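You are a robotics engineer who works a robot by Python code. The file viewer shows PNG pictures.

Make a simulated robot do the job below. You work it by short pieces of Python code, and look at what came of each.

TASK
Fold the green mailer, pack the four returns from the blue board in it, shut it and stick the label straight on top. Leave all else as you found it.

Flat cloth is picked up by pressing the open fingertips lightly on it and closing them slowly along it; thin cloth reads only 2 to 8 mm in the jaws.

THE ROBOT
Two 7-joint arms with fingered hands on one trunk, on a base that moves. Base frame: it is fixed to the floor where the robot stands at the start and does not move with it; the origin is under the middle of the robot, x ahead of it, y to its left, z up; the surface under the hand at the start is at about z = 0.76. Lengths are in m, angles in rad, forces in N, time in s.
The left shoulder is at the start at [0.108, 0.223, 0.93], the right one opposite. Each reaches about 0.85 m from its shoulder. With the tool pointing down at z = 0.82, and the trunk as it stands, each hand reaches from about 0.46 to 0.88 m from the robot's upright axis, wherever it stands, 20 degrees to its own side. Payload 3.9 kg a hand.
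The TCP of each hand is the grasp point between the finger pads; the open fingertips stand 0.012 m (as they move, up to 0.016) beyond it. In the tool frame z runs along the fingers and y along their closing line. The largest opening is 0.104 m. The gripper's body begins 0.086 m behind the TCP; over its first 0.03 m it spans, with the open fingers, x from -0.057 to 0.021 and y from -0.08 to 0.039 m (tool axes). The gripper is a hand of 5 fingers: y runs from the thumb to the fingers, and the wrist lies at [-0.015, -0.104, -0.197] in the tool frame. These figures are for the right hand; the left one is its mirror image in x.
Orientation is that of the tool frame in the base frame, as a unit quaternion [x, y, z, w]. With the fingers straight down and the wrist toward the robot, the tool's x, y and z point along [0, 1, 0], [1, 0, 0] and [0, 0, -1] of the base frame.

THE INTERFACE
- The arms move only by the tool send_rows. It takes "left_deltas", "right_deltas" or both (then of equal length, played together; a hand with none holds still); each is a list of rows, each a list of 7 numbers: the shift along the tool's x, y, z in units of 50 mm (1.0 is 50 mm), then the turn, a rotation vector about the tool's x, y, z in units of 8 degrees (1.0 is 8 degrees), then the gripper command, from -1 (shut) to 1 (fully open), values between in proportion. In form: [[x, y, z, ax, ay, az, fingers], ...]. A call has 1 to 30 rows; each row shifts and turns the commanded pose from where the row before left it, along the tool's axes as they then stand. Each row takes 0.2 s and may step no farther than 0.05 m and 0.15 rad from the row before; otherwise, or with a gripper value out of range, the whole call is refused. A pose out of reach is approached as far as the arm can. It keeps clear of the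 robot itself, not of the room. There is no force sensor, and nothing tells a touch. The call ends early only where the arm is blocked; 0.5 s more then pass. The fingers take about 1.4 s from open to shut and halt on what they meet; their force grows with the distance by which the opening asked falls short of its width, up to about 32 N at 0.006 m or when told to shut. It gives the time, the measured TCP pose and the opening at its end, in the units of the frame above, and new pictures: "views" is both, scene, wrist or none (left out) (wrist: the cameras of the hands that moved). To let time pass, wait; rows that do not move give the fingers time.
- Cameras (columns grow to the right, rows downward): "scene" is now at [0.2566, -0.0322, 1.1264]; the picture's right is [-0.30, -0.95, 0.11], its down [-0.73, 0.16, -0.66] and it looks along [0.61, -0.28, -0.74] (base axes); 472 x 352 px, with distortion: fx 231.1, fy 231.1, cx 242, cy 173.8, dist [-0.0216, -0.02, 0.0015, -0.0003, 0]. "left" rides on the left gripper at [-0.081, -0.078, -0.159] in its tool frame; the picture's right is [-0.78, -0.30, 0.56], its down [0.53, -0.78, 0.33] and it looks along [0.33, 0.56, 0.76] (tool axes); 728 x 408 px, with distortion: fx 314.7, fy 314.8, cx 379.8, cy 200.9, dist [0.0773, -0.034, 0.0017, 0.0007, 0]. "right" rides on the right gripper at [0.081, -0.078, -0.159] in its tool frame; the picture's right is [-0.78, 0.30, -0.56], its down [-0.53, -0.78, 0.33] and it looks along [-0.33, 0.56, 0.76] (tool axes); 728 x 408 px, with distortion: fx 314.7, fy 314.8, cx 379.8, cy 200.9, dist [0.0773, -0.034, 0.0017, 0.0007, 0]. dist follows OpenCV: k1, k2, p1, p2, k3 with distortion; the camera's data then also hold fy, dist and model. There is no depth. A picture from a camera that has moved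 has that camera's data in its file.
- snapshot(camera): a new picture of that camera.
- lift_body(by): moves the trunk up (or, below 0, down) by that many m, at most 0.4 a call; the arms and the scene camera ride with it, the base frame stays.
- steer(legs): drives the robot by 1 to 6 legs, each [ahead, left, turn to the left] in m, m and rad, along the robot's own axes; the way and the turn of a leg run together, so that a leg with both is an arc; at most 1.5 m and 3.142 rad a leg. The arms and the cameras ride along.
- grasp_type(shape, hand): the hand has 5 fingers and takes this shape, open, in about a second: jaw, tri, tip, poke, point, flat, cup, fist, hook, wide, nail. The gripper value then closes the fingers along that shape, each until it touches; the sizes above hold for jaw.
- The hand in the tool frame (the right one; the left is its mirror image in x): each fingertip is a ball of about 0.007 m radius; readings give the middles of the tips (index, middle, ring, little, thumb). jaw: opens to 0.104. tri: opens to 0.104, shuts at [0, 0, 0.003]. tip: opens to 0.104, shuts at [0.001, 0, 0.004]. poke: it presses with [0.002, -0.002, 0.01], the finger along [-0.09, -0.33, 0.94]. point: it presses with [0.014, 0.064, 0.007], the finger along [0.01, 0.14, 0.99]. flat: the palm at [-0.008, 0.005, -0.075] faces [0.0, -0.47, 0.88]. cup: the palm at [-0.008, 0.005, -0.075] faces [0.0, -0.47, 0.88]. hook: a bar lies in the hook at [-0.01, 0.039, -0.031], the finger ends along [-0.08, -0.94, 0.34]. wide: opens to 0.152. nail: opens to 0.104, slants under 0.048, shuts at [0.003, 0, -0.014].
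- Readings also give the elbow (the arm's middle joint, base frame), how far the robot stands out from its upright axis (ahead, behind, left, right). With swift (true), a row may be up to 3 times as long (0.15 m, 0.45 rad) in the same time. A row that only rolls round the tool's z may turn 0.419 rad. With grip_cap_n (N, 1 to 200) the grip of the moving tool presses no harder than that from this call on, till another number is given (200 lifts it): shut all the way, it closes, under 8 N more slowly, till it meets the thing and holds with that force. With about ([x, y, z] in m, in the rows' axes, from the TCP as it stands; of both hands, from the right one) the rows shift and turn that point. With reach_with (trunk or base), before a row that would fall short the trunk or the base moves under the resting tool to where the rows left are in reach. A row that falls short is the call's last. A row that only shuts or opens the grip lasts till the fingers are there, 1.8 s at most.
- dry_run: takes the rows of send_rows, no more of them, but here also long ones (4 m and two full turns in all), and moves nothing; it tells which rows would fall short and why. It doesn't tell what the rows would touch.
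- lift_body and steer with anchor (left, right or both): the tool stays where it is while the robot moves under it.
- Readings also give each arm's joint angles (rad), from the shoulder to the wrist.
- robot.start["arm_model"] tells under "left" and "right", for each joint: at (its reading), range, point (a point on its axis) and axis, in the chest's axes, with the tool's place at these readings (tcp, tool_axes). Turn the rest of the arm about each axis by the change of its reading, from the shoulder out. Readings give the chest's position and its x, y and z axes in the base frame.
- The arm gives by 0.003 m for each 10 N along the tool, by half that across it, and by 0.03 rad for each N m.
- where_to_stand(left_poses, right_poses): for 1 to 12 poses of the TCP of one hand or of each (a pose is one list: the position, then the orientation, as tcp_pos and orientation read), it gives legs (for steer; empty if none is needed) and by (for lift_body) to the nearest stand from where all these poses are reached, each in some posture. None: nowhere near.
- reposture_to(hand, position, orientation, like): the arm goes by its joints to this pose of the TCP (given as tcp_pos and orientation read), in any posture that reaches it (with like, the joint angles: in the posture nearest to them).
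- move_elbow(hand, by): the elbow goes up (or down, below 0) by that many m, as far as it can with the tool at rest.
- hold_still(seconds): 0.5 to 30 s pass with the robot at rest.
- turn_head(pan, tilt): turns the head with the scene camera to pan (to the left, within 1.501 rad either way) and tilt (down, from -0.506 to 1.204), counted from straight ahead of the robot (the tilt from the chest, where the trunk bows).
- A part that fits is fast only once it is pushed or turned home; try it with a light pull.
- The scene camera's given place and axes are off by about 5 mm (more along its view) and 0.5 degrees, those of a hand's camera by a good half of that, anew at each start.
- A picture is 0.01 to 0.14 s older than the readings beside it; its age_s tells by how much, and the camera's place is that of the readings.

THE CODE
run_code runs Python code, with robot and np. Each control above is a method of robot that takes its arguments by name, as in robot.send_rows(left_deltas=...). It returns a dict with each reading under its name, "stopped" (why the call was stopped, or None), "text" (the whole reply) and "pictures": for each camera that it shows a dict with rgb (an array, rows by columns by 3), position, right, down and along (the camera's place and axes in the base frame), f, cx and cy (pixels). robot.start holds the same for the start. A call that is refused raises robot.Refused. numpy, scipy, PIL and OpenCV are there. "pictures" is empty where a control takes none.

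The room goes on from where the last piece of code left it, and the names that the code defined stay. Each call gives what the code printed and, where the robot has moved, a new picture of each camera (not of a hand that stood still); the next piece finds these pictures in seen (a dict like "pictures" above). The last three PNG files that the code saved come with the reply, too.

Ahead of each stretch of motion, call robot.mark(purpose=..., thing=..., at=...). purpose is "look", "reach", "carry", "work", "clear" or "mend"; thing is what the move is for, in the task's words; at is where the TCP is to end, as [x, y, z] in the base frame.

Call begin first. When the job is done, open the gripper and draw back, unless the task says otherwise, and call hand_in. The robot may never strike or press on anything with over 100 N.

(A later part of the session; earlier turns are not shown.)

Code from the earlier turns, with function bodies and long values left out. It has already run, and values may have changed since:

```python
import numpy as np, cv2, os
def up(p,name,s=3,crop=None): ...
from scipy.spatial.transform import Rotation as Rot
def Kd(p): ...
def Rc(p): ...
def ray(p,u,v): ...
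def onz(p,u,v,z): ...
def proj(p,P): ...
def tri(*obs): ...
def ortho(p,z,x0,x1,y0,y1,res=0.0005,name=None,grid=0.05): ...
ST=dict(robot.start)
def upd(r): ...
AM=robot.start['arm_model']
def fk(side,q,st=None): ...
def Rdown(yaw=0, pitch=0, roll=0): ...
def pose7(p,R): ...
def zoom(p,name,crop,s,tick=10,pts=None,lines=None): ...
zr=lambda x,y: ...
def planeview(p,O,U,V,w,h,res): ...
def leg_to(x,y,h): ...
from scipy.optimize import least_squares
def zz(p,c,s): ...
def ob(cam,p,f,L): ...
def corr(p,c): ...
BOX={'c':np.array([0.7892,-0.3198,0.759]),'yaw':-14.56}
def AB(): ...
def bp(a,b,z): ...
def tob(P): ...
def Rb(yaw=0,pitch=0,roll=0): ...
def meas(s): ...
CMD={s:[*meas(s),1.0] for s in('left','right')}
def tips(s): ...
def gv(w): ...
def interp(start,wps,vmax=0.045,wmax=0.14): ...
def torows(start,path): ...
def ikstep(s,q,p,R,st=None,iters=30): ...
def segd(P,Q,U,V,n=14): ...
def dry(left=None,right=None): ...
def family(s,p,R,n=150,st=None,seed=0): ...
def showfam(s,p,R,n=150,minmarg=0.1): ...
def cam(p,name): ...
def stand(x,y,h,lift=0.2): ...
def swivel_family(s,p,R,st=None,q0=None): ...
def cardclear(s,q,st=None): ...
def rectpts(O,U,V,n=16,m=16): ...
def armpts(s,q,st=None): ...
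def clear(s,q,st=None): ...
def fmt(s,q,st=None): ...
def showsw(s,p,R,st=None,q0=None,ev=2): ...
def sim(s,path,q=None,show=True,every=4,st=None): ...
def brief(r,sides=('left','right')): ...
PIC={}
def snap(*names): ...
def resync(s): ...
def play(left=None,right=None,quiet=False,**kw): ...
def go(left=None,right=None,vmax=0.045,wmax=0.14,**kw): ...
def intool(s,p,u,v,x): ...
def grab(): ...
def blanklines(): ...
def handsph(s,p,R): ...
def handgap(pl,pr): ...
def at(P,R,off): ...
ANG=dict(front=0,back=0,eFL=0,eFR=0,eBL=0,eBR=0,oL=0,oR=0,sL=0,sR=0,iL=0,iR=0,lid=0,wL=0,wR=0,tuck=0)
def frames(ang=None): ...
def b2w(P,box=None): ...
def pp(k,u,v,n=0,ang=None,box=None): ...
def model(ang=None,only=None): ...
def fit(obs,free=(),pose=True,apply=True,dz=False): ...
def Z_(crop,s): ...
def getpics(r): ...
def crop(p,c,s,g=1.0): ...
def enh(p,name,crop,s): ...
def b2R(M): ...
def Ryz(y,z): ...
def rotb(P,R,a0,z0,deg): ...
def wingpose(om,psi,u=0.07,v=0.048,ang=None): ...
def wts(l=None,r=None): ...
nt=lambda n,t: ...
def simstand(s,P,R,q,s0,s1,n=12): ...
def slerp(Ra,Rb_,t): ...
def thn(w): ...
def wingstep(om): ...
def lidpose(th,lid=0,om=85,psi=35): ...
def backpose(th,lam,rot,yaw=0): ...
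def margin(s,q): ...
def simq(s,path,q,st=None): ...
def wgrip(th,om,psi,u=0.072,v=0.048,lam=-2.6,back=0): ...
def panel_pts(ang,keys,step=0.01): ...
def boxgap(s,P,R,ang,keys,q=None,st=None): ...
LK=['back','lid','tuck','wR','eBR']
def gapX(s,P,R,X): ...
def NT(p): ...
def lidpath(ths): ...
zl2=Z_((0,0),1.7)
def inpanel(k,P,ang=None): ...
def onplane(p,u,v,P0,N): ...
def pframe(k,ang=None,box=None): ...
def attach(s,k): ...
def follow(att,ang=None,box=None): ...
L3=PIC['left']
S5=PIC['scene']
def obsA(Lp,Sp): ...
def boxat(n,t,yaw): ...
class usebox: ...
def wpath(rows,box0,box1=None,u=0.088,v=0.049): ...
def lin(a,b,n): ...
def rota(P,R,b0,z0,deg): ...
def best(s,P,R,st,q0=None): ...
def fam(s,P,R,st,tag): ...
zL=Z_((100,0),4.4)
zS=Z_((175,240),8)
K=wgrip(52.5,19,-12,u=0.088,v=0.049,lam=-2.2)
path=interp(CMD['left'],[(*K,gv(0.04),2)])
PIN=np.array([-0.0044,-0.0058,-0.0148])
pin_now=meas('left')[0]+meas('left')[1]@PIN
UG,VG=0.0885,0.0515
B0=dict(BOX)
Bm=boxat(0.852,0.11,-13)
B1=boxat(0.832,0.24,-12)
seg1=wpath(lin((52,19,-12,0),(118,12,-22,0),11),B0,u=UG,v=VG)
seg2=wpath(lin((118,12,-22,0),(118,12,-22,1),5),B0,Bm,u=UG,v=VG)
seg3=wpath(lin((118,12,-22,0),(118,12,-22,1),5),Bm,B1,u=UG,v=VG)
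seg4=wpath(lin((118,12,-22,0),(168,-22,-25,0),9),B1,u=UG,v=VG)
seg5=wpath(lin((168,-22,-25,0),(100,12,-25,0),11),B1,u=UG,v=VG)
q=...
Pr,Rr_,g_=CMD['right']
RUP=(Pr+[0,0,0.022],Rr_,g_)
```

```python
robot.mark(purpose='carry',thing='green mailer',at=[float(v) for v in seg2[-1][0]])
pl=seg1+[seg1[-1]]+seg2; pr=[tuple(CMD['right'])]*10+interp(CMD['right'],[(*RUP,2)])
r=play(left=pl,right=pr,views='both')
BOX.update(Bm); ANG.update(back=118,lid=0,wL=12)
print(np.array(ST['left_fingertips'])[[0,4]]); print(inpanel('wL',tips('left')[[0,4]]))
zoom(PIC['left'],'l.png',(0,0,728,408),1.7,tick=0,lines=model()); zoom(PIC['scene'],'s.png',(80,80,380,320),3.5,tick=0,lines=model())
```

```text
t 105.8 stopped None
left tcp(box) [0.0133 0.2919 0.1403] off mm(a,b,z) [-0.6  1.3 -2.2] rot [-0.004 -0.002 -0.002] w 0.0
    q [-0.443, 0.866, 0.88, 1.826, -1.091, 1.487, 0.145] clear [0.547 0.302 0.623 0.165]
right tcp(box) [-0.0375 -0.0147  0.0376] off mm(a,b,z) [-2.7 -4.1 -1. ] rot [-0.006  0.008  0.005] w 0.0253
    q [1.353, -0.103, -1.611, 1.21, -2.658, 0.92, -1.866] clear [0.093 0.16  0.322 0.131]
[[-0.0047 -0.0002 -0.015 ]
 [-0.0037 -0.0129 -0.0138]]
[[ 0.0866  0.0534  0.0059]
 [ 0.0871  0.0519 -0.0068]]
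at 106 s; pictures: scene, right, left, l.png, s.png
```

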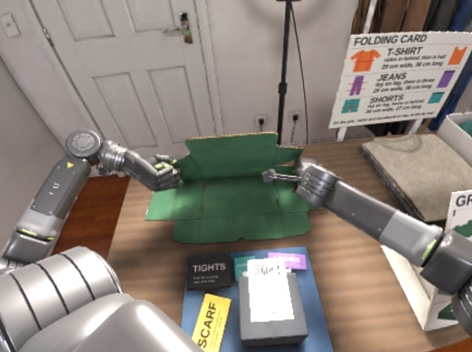

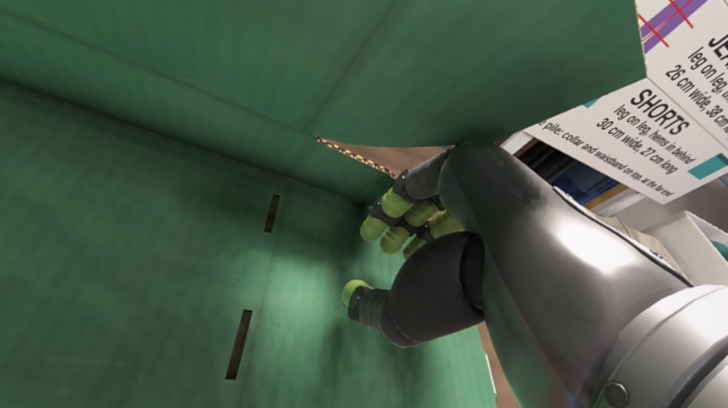

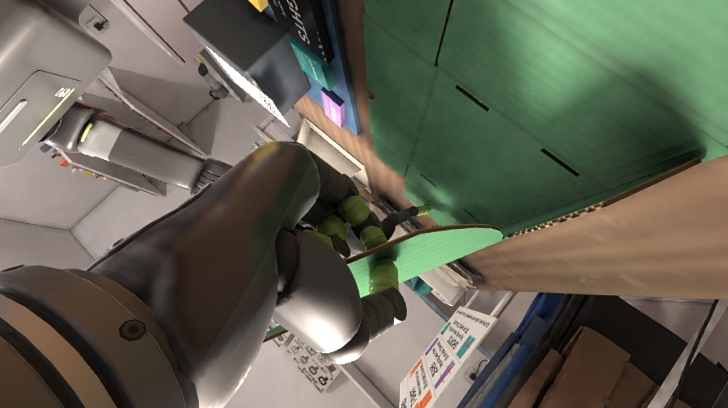

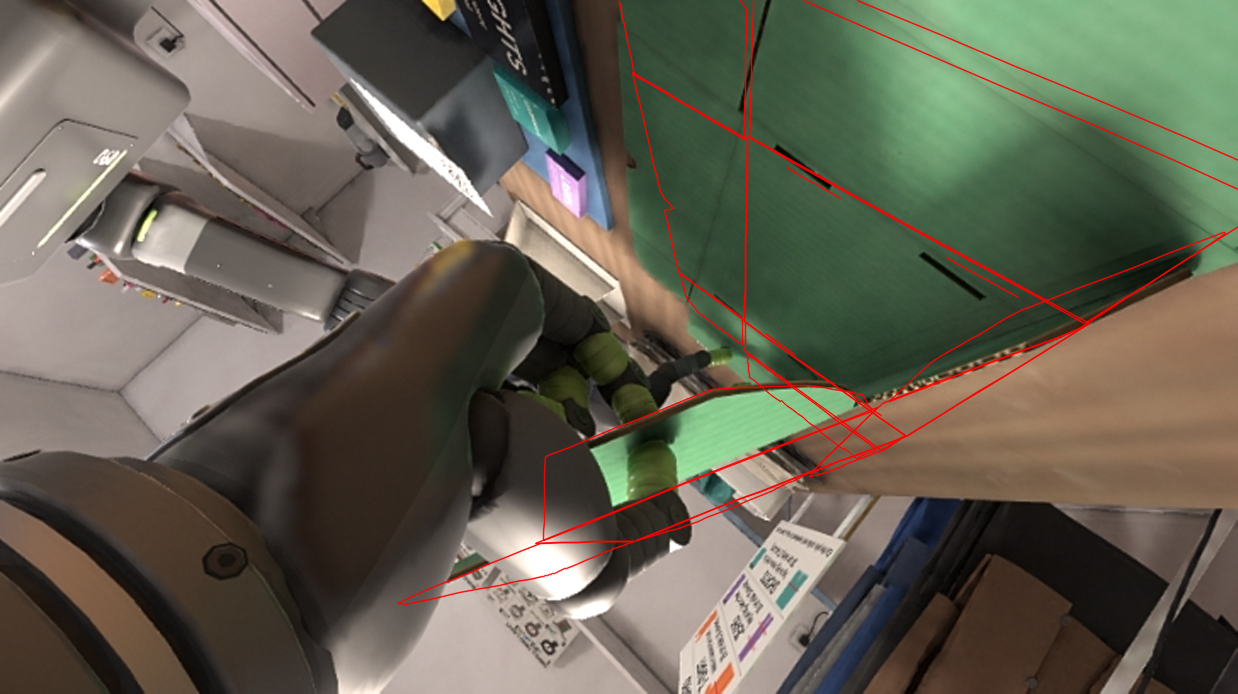

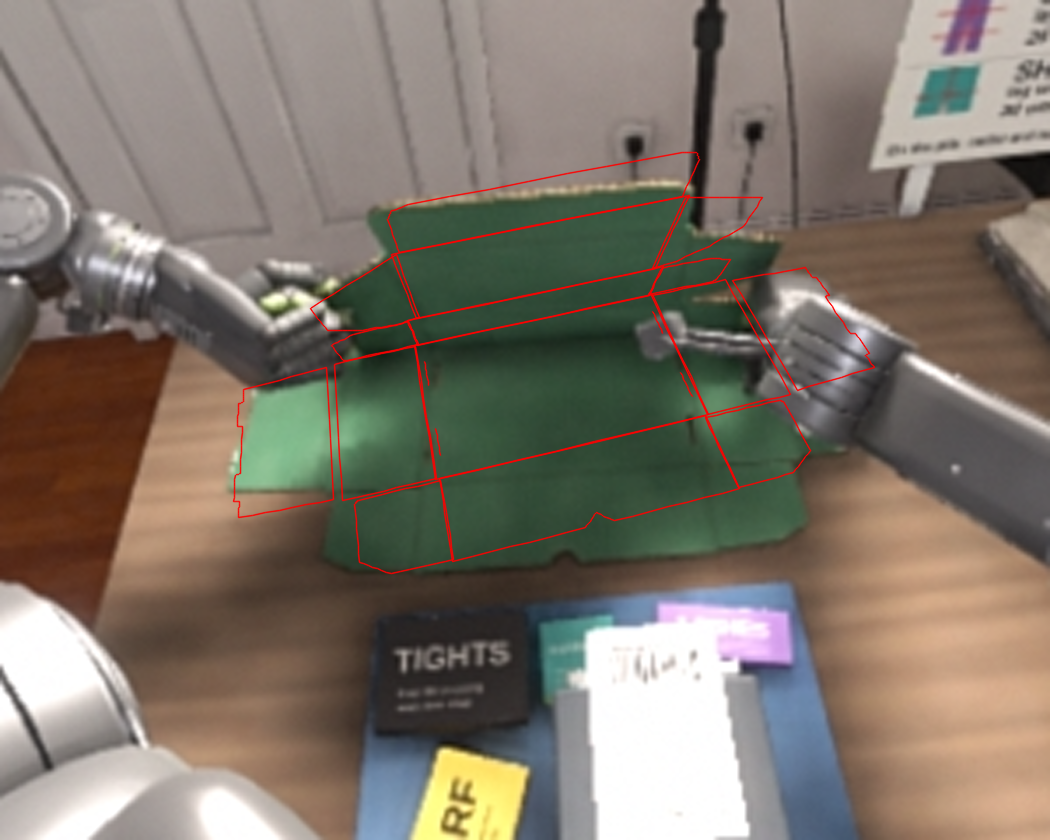

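```python
Lp,Rp,Sp=PIC['left'],PIC['right'],PIC['scene']; L4=Lp; zs=Z_((80,80),3.5); z1=Z_((0,0),1)
BOX['yaw']-=10; BOX['c']=BOX['c']+[-0.03,0,0]
obs=[(Lp,'floor',0.1115,0.0555,*zl2(983,297)),(Lp,'floor',0.1115,0.0255,*zl2(922,254)),(Lp,'floor',0.1115,-0.0255,*zl2(830,188)),(Lp,'floor',0.1115,-0.0555,*zl2(777,147)),
     (Rp,'floor',-0.1115,0.0555,276,195),(Rp,'floor',-0.1115,0.0255,268,232),(Rp,'floor',-0.1115,-0.0255,247,310),(Rp,'floor',-0.1115,-0.0555,230,379),
     (Rp,'lid',-0.1083,0,316,137),(Lp,'lid',0.1083,0,*zl2(856,403)),(Sp,'tuck',(-0.1,0.07),(0.1,0.07),*zs(400,206),'l'),(Sp,'tuck',(-0.1,0.07),(0.1,0.07),*zs(670,185),'l'),
     (Sp,'lid',-0.103,0.1485,*zs(690,226)),(Lp,'wL',0.061,0.07,*zl2(706,391)),(Rp,'wR',0.1163,0.07,646,77),(Sp,'front',0,0.066,*zs(565,551))]
fit(obs,free=('back','lid','wL','wR')); print(NT(BOX['c'])); print(inpanel('wL',tips('left')[[0,4]]))
zoom(Lp,'l.png',(0,0,728,408),1.7,tick=0,lines=model()); zoom(Rp,'r.png',(0,0,728,408),1.7,tick=0,lines=model()); zoom(Sp,'s.png',(80,80,380,320),3.5,tick=0,lines=model())
```

```text
box [ 0.8087 -0.1778  0.761 ] yaw -24.99 moved [-2.3  3.4  0. ] {'back': np.float64(114.7), 'lid': np.float64(1.3), 'wL': np.float64(23.6), 'wR': np.float64(-4.7)} res [ -3.2   3.   -1.7   3.3  -2.1   2.   -1.    3.5   1.6   5.9   1.    4.5   2.1   6.7   2.7   2.9  -5.7   1.4  -0.5   4.5  -1.9  -1.    2.6   0.6   4.8  -2.6
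 -14.2   1.    1.8   0.1]
[0.821 0.103]
[[ 0.087   0.0602  0.0027]
 [ 0.0882  0.0584 -0.0099]]
at 106 s; pictures: l.png, r.png, s.png
```

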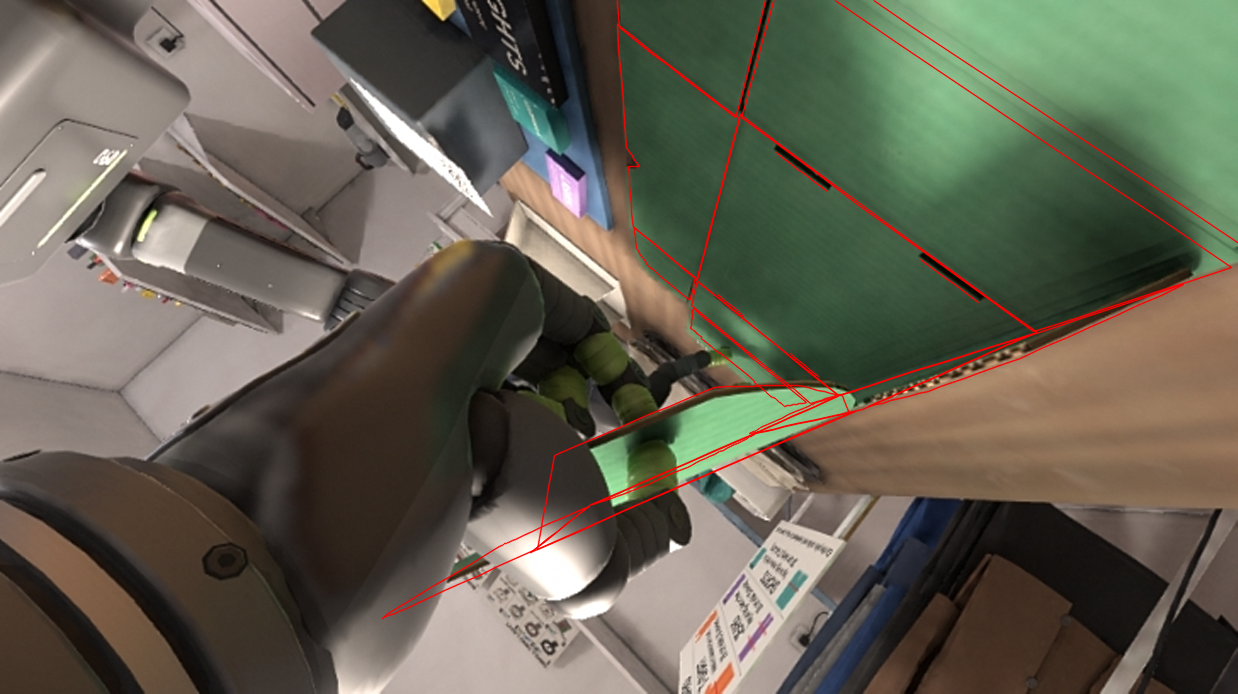

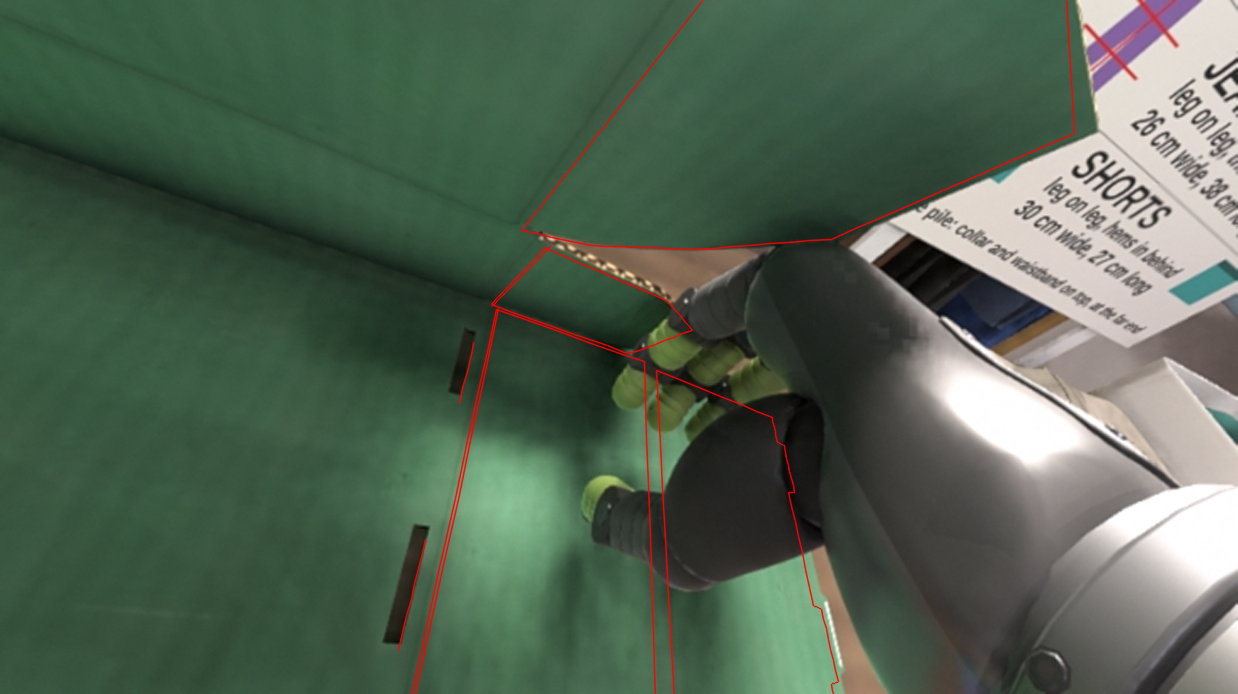

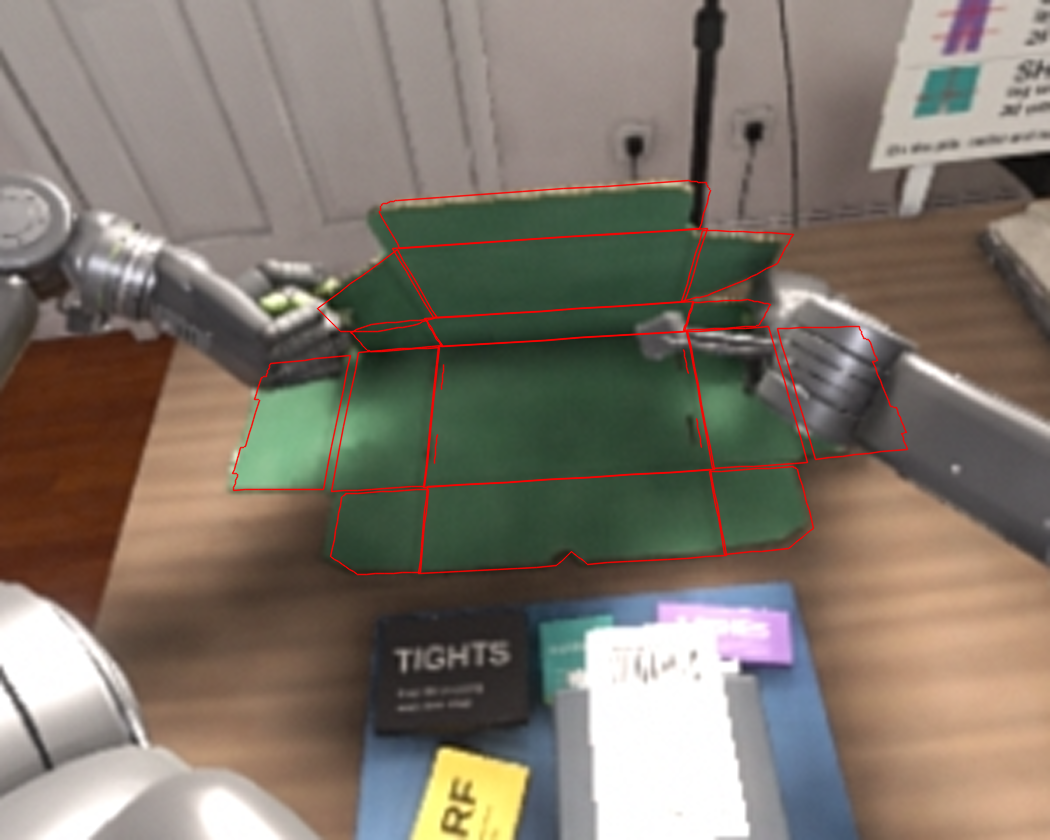

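```python
def BM(box=None):
    b=box or BOX; return Rot.from_euler('ZYX',[b['yaw'],b.get('ry',0),b.get('rx',0)],degrees=True).as_matrix()
def b2w(P,box=None):
    b=box or BOX; return np.array(P,float)@BM(b).T+b['c']
def fit6(obs,free=(),apply=True,wt=0.3):
    def unpack(x): return {'c':BOX['c']+x[:3],'yaw':BOX['yaw']+x[3]*100,'rx':BOX.get('rx',0)+x[4]*100,'ry':BOX.get('ry',0)+x[5]*100},{k:ANG[k]+x[6+i]*100 for i,k in enumerate(free)}
    def f(x):
        box,ang=unpack(x); F=frames(ang); out=[]
        for o in obs:
            O,U,V,N=F[o[1]]
            if len(o)==6: out+=list(proj(o[0],b2w(O+o[2]*U+o[3]*V,box))[0]-o[4:6])
            else:
                uv=proj(o[0],b2w(np.linspace(O+o[2][0]*U+o[2][1]*V,O+o[3][0]*U+o[3][1]*V,12),box)); q=np.array(o[4:6],float)
                i=np.argmin(np.linalg.norm((uv[1:]+uv[:-1])/2-q,axis=1)); d=uv[i+1]-uv[i]; d/=np.linalg.norm(d); e=q-uv[i]; out.append(d[0]*e[1]-d[1]*e[0])
        return np.r_[out,x*wt]
    s=least_squares(f,np.zeros(6+len(free)),x_scale=0.01); box,ang=unpack(s.x)
    print({k:np.round(v,4) for k,v in box.items()},NT(box['c']),{k:round(float(v),1) for k,v in ang.items()},'res',np.round(s.fun[:-(6+len(free))],1))
    if apply: BOX.update(box); ANG.update(ang)
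def inpanel(k,P,ang=None):
    O,U,V,N=frames(ang)[k]; d=(np.atleast_2d(P)-BOX['c'])@BM()-O; return np.round(np.c_[d@U,d@V,d@N],4)
fit6(obs,free=('back','lid','wL','wR')); print(inpanel('wL',tips('left')[[0,4]]))
print('corner heights',[round(b2w([a,b,0])[2]-0.761,4) for a,b in((-.078,-.119),(.078,-.119),(-.078,.119),(.078,.119))])
zoom(Lp,'l.png',(0,0,728,408),1.7,tick=0,lines=model()); zoom(Rp,'r.png',(0,0,728,408),1.7,tick=0,lines=model())
```

```text
{'c': array([ 0.8097, -0.1771,  0.7614]), 'yaw': np.float64(-24.6122), 'rx': np.float64(-0.7021), 'ry': np.float64(-2.3909)} [0.822 0.104] {'back': 115.0, 'lid': -1.2, 'wL': 20.1, 'wR': -1.3} res [-3.2  3.7 -1.   2.7 -0.1 -0.5  1.8  0.   1.6  0.6  0.7  0.1  1.2  3.5  1.5 -0.2 -7.8 -2.3 -3.8  1.8 -1.1 -1.3  1.4  0.4  3.3 -1.7 -1.1  0.1  1.8  0.9]
[[ 0.0854  0.0562  0.0041]
 [ 0.0865  0.055  -0.0086]]
corner heights [np.float64(-0.0014), np.float64(0.0051), np.float64(-0.0043), np.float64(0.0022)]
at 106 s; pictures: l.png, r.png
```

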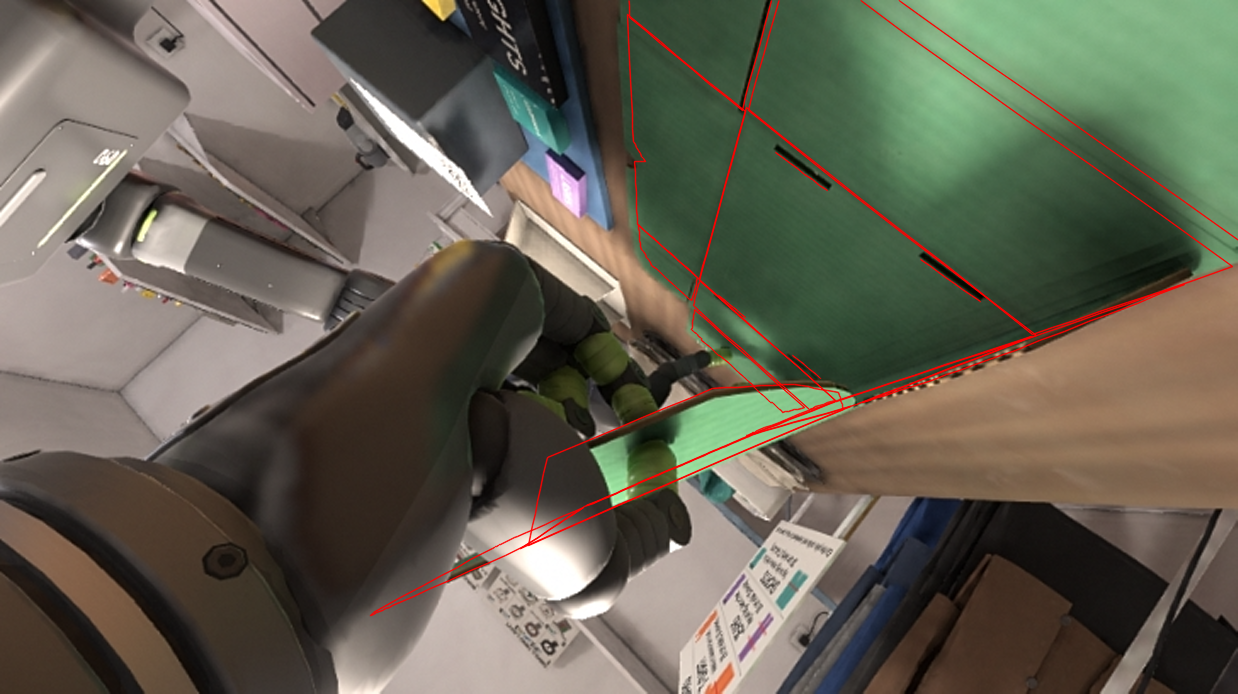

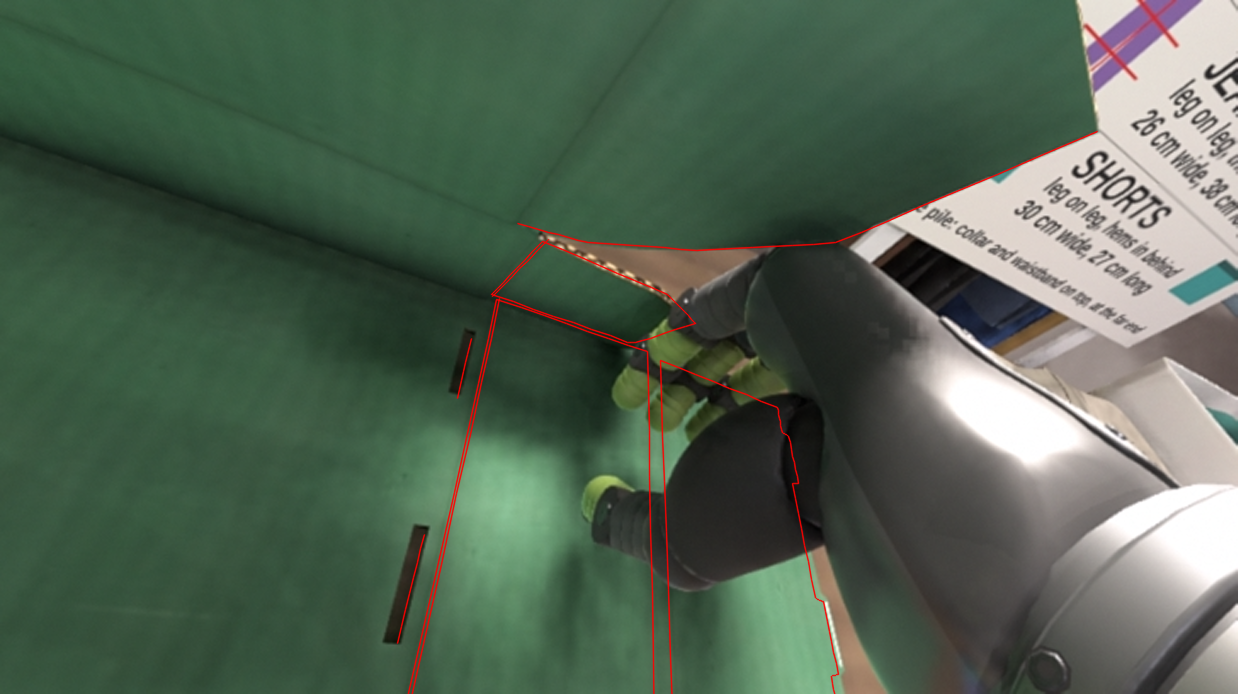

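```python
def carry(s,box0,box1,n):
    M0=BM({'yaw':box0['yaw']}); p=M0.T@(CMD[s][0]-box0['c']); R=M0.T@CMD[s][1]; out=[]
    for f in np.linspace(0,1,n+1)[1:]:
        M=BM({'yaw':box0['yaw']+f*(box1['yaw']-box0['yaw'])}); out.append((box0['c']+f*(box1['c']-box0['c'])+M@p,M@R,CMD[s][2]))
    return out
B1=boxat(0.838,0.24,-12); B1['c'][2]=BOX['c'][2]
pl=carry('left',BOX,B1,6); q=sim('left',pl,every=3)
robot.mark(purpose='carry',thing='green mailer',at=[float(v) for v in pl[-1][0]])
r=play(left=pl,views='both'); snap('right')
BOX.update(B1)
print(np.array(ST['left_fingertips'])[[0,4]]); print(inpanel('wL',tips('left')[[0,4]]))
zoom(PIC['left'],'l.png',(0,0,728,408),1.7,tick=0,lines=model()); zoom(PIC['right'],'r.png',(0,0,728,408),1.7,tick=0,lines=model()); zoom(PIC['scene'],'s.png',(40,80,340,320),3.5,tick=0,lines=model())
```

```text
2 [-0.55  0.76  1.09  1.82 -1.1   1.57  0.14] elbow [0.667 0.361 0.919] card/printer/sign/table [0.547 0.302 0.687 0.159] err 0.0000
5 [-0.63  0.68  1.25  1.77 -1.09  1.64  0.11] elbow [0.637 0.378 0.917] card/printer/sign/table [0.547 0.302 0.751 0.157] err 0.0000
left rows 6 min clear [0.547 0.302 0.643 0.157] max err 0.0000
t 107.5 stopped None
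left tcp(box) [-0.0371  0.274   0.1421] off mm(a,b,z) [-0.6  0.1 -0. ] rot [-0.007 -0.    -0.   ] w 0.0
    q [-0.632, 0.667, 1.255, 1.775, -1.082, 1.641, 0.101] clear [0.549 0.303 0.754 0.156]
[[-0.0047 -0.0002 -0.015 ]
 [-0.0037 -0.0129 -0.0138]]
[[ 0.0872  0.0549  0.0033]
 [ 0.0883  0.0538 -0.0094]]
at 107 s; pictures: scene, left, l.png, r.png, s.png
```

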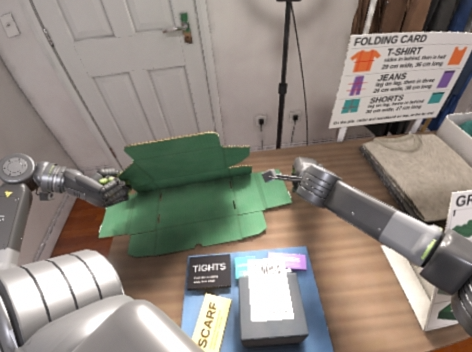

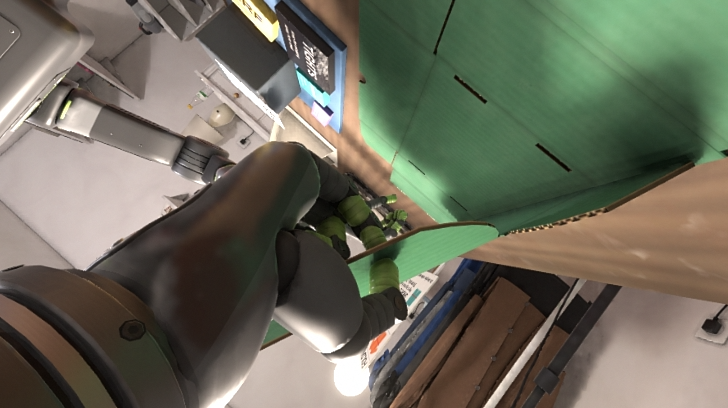

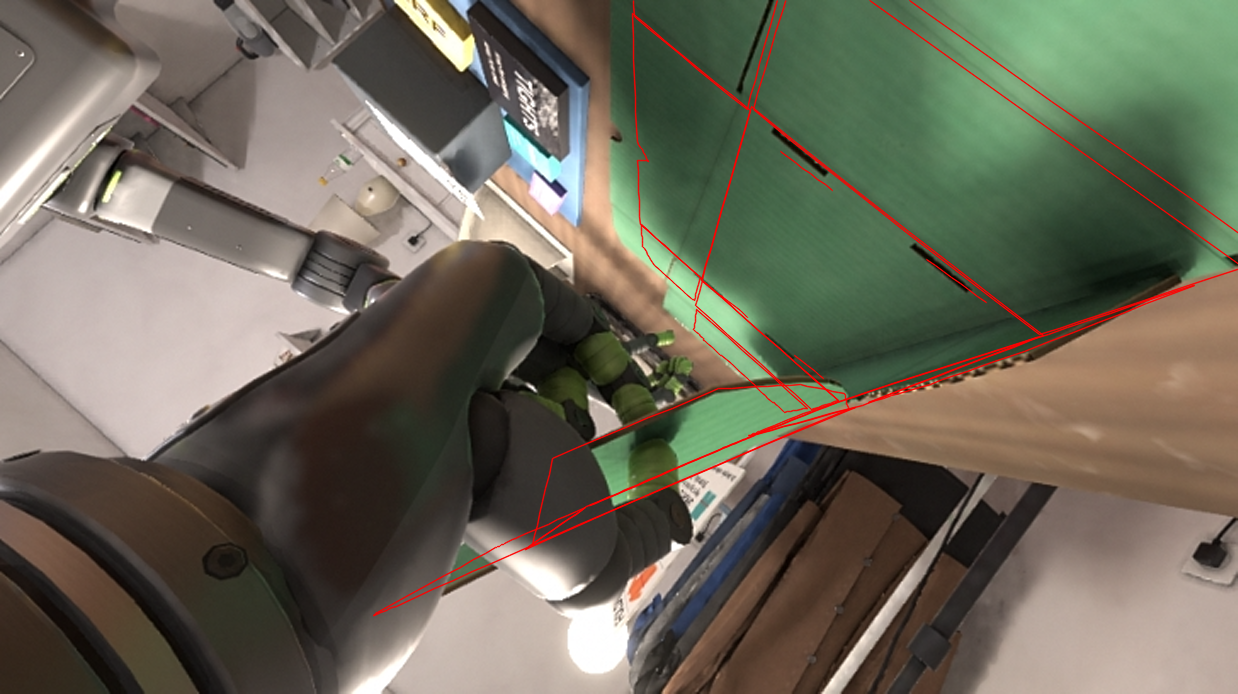

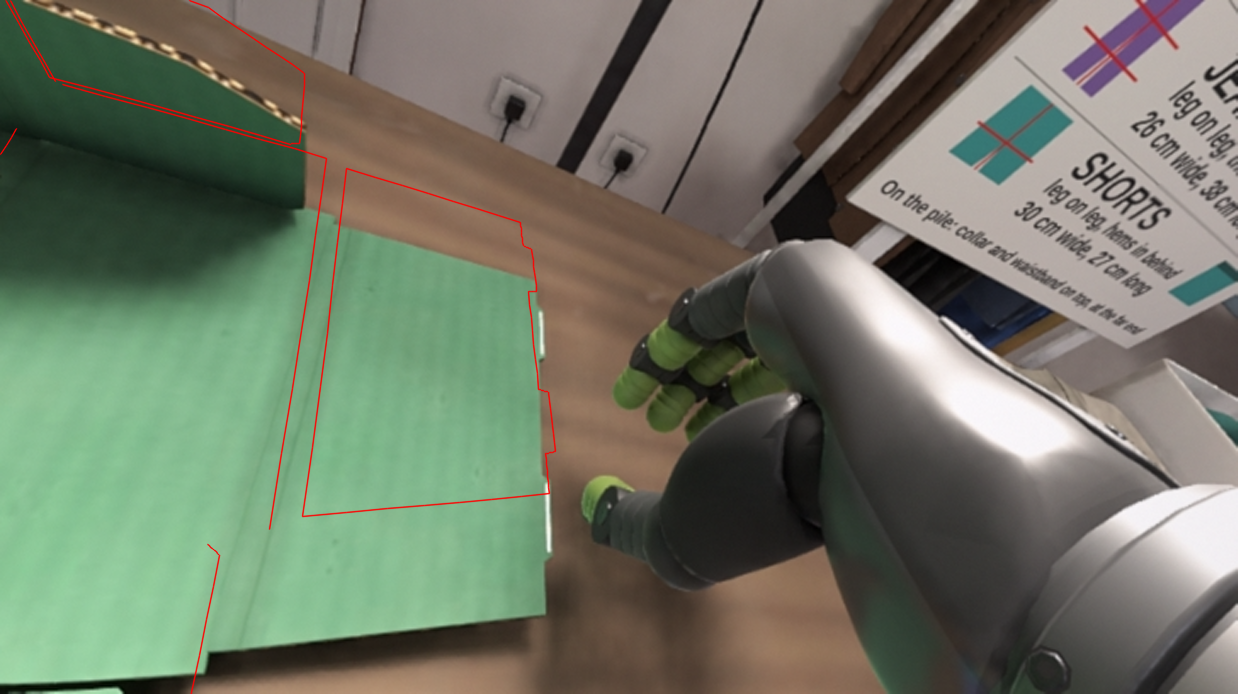

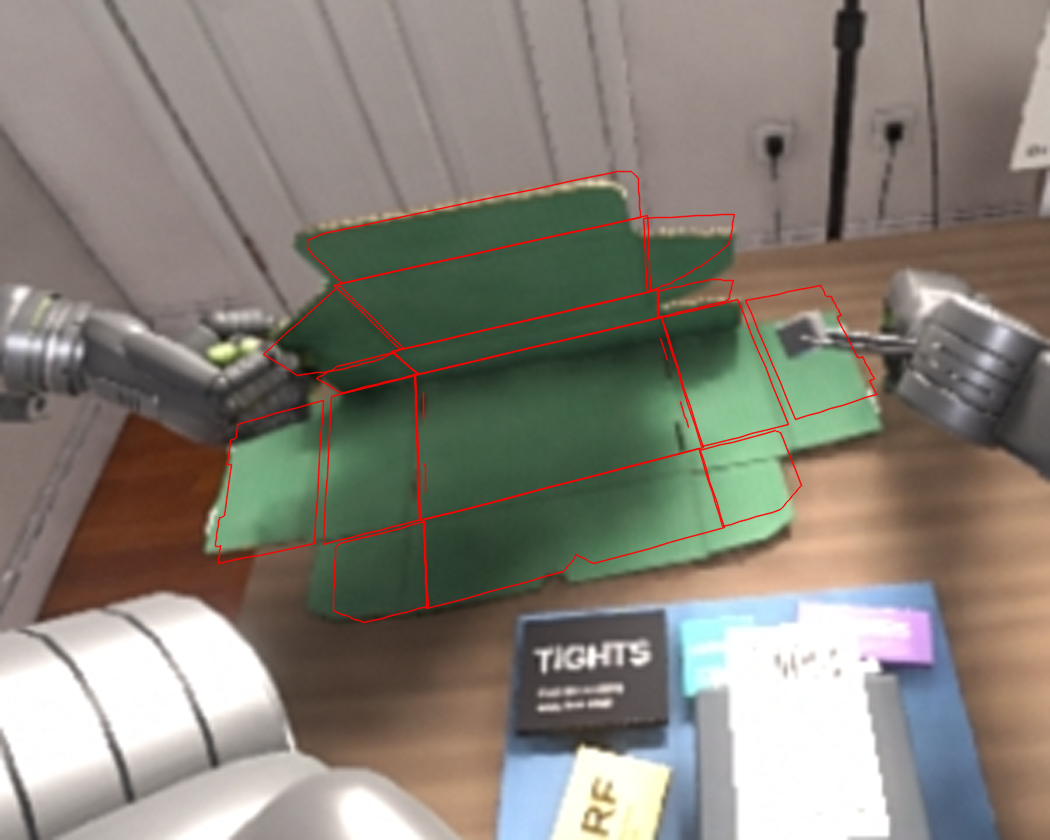

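```python
Lp,Rp,Sp=PIC['left'],PIC['right'],PIC['scene']; L5=Lp; zs=Z_((40,80),3.5)
BOX['yaw']-=4
obs=[(Lp,'floor',0.1115,0.0555,*zl2(970,290)),(Lp,'floor',0.1115,0.0255,*zl2(912,246)),(Lp,'floor',0.1115,-0.0255,*zl2(827,174)),(Lp,'floor',0.1115,-0.0555,*zl2(774,130)),
     (Rp,'iR',-0.0703,0.0766,*zl2(546,613)),(Rp,'iR',0.0703,0.0766,*zl2(535,279)),(Rp,'oR',-0.0774,0.0776,*zl2(205,674)),(Rp,'oR',0.0774,0.0776,*zl2(334,215)),(Rp,'eBR',0.0584,0.071,*zl2(304,127)),
     (Lp,'lid',0.1083,0,*zl2(848,399)),(Sp,'tuck',(-0.1,0.07),(0.1,0.07),*zs(330,226),'l'),(Sp,'tuck',(-0.1,0.07),(0.1,0.07),*zs(590,184),'l'),
     (Sp,'lid',-0.103,0.1485,*zs(635,228)),(Lp,'wL',0.061,0.07,*zl2(706,391)),(Sp,'front',0,0.066,*zs(555,570)),(Sp,'iL',-0.0703,0.0766,*zs(207,552)),(Sp,'iR',-0.0703,0.0766,*zs(882,428))]
fit6(obs,free=('back','lid','wL')); print(inpanel('wL',tips('left')[[0,4]]))
print('corner heights',[round(float(b2w([a,b,0])[2]-0.761),4) for a,b in((-.078,-.119),(.078,-.119),(-.078,.119),(.078,.119))])
zoom(Lp,'l.png',(0,0,728,408),1.7,tick=0,lines=model()); zoom(Rp,'r.png',(0,0,728,408),1.7,tick=0,lines=model())
```

```text
{'c': array([ 0.8534, -0.05  ,  0.7614]), 'yaw': np.float64(-16.7376), 'rx': np.float64(-1.0021), 'ry': np.float64(-1.819)} [0.821 0.239] {'back': 112.7, 'lid': -1.1, 'wL': 24.5} res [-3.5  1.7 -0.7  1.  -1.7 -0.5  0.6  0.1 -1.6  0.   0.7  1.9 -1.5 -2.2 -0.8 -0.2  0.   0.3 -2.7  1.2 -1.3 -1.8  0.9 -0.7  4.2 -2.6  2.   2.   1.3  1.8  1.3
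  0.4]
[[ 0.0857  0.0545  0.0037]
 [ 0.0876  0.0533 -0.0089]]
corner heights [0.0, 0.005, -0.0042, 0.0008]
at 107 s; pictures: l.png, r.png
```

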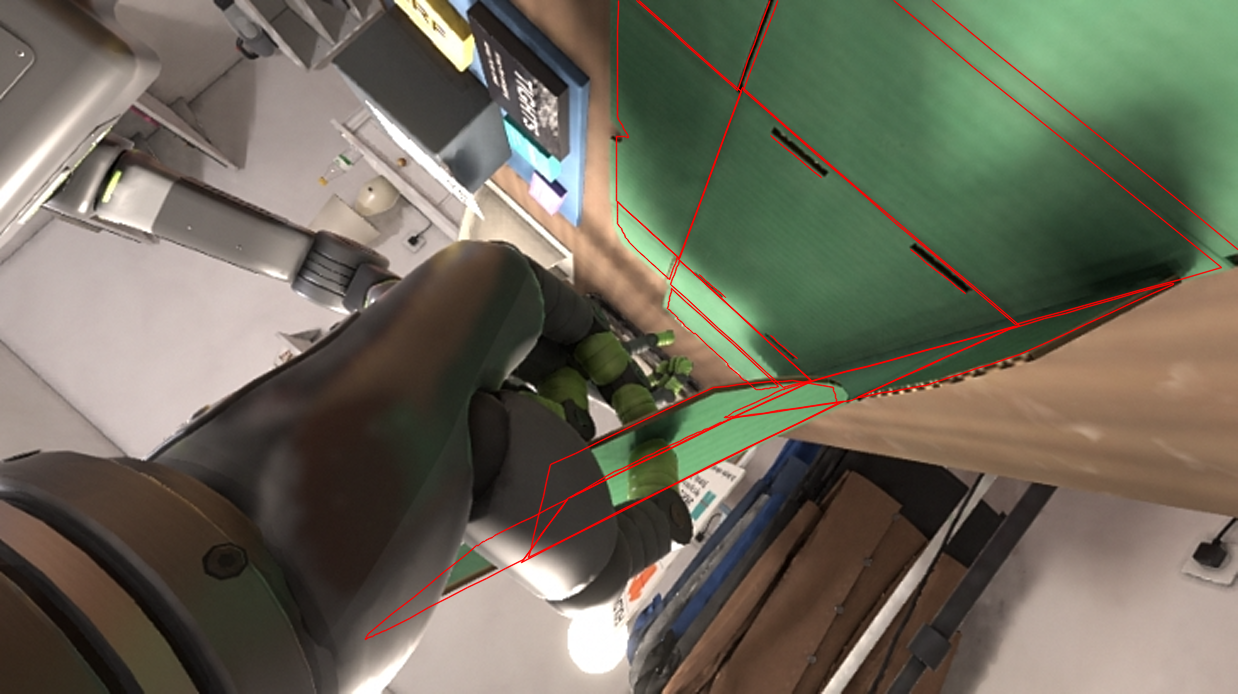

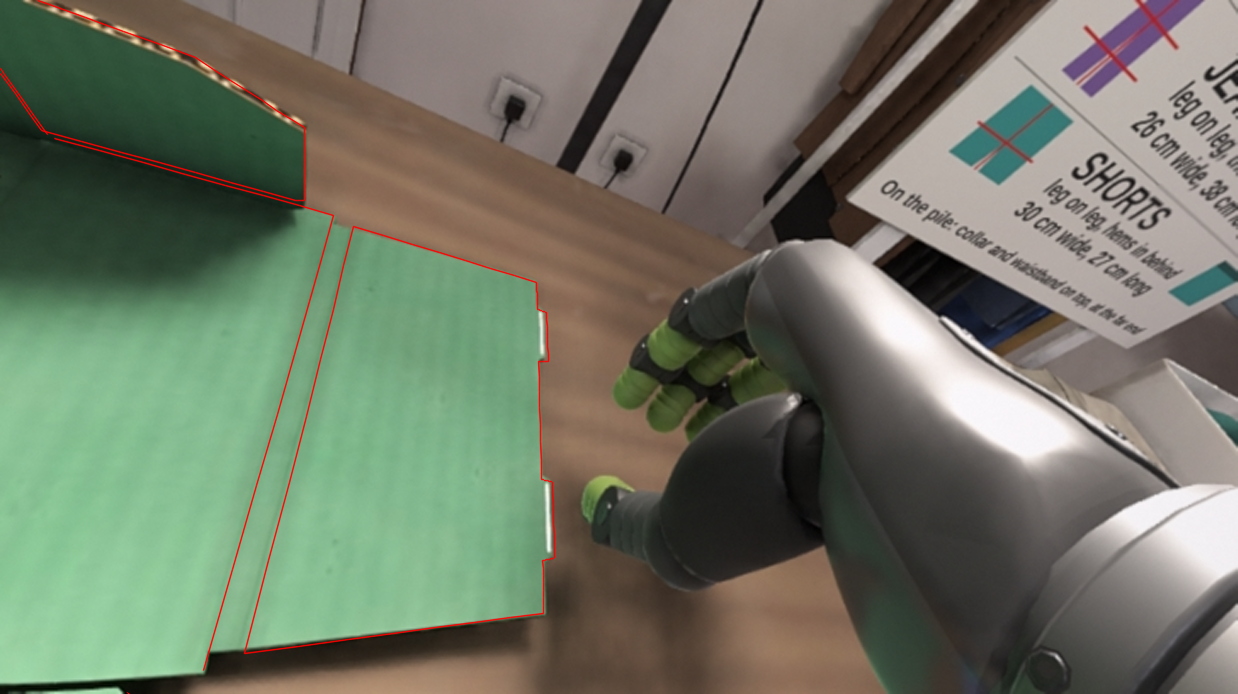

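```python
BOX.update(rx=0,ry=0); BOX['c'][2]=0.761
UG,VG=0.087,0.053
def eq(x):
    P,R=wgrip(*x,u=UG,v=VG,lam=0); return np.r_[(P-CMD['left'][0])*1000,Rot.from_matrix(R@CMD['left'][1].T).as_rotvec()*100]
s_=least_squares(eq,[114,22,-22]); x0=s_.x; print(x0,np.round(s_.fun,1))
def faded(s,path,start,k):
    dp=CMD[s][0]-start[0]; dr=Rot.from_matrix(CMD[s][1]@start[1].T).as_rotvec(); out=[]
    for i,(p,R,g) in enumerate(path):
        w=max(0,1-(i+1)/k); out.append((p+w*dp,Rot.from_rotvec(w*dr).as_matrix()@R,g))
    return out
rows=[(th,np.interp(th,[x0[0],135,168],[x0[1],10,-20]),np.interp(th,[x0[0],168],[x0[2],-25]),0) for th in np.linspace(x0[0],168,12)[1:]]
pl=faded('left',wpath(rows,dict(BOX),u=UG,v=VG),wgrip(*x0,u=UG,v=VG,lam=0),6)
q=sim('left',pl,every=2); print(np.round(rows,0)[:,:2].T)
print(np.round([np.linalg.norm(Rot.from_matrix(a[1].T@b[1]).as_rotvec()) for a,b in zip([CMD['left']]+pl,pl)],3))
print([boxgap('right',*CMD['right'][:2],{'back':th,'lid':0},LK) for th in range(118,170,6)])
for p,R,_ in pl[-4:]: print('index knuckle z',round(float((p+R@[0,0.043,-0.045])[2]-0.761),3),round(float((p+R@[0,0.040,-0.085])[2]-0.761),3))
print(NT(pp('tuck',-0.09,0.07,ang={'back':168,'lid':0})),NT(pp('tuck',0.0,0.07,ang={'back':168,'lid':0})),pp('tuck',0,0.07,ang={'back':168,'lid':0})[2])
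```

```text
[115.0098  24.9328 -28.0333] [-5.8 -2.7 -1.8  0.2  8.6 -3.9]
1 [-0.64  0.64  1.25  1.81 -1.14  1.69 -0.08] elbow [0.625 0.382 0.913] card/printer/sign/table [0.549 0.302 0.757 0.153] err 0.0000
3 [-0.65  0.59  1.24  1.86 -1.22  1.72 -0.27] elbow [0.611 0.384 0.908] card/printer/sign/table [0.549 0.302 0.762 0.148] err 0.0000
5 [-0.67  0.56  1.22  1.92 -1.33  1.73 -0.45] elbow [0.599 0.388 0.907] card/printer/sign/table [0.549 0.302 0.764 0.147] err 0.0000
7 [-0.7   0.51  1.21  2.02 -1.48  1.69 -0.61] elbow [0.58  0.391 0.905] card/printer/sign/table [0.549 0.301 0.764 0.142] err 0.0000
9 [-0.73  0.43  1.18  2.13 -1.66  1.61 -0.75] elbow [0.556 0.394 0.902] card/printer/sign/table [0.549 0.301 0.762 0.128] err 0.0000
10 [-0.74  0.39  1.15  2.19 -1.76  1.55 -0.8 ] elbow [0.542 0.394 0.9  ] card/printer/sign/table [0.549 0.3   0.761 0.119] err 0.0000
left rows 11 min clear [0.549 0.3   0.754 0.119] max err 0.0000
[[120. 125. 129. 134. 139. 144. 149. 154. 158. 163. 168.]
 [ 21.  18.  14.  11.   6.   2.  -2.  -7. -11. -16. -20.]]
[0.099 0.098 0.098 0.097 0.105 0.106 0.114 0.113 0.113 0.113 0.113]
[0.074, 0.058, 0.046, 0.042, 0.045, 0.056, 0.071, 0.089, 0.094]
index knuckle z 0.049 0.064
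index knuckle z 0.04 0.056
index knuckle z 0.031 0.048
index knuckle z 0.022 0.041
[0.613 0.138] [0.609 0.228] 0.8247705633419563
at 107 s; pictures: none, as the robot has not moved
```

```python
robot.mark(purpose='work',thing='green mailer: back wall',at=[float(v) for v in pl[-1][0]])
r=play(left=pl[:8],views='both'); snap('right')
ANG.update(back=154,lid=0,wL=-7)
print(np.array(ST['left_fingertips'])[[0,4]]); print(inpanel('wL',tips('left')[[0,4]]))
zoom(PIC['left'],'l.png',(0,0,728,408),1.7,tick=0,lines=model()); zoom(PIC['right'],'r.png',(0,0,728,408),1.7,tick=0,lines=model()); zoom(PIC['scene'],'s.png',(40,80,340,320),3.5,tick=0,lines=model())
```

```text
t 109.6 stopped None
left tcp(box) [-0.0689  0.1443  0.074 ] off mm(a,b,z) [-1.2  0.7 -0.4] rot [-0.017 -0.007  0.001] w 0.0
    q [-0.759, 0.506, 1.206, 2.012, -1.438, 1.62, -0.648] clear [0.55  0.305 0.769 0.142]
[[-0.005  -0.0015 -0.016 ]
 [-0.0045 -0.0159 -0.0134]]
[[ 0.0878  0.0551  0.0034]
 [ 0.0872  0.0528 -0.0111]]
at 110 s; pictures: scene, left, l.png, r.png, s.png
```

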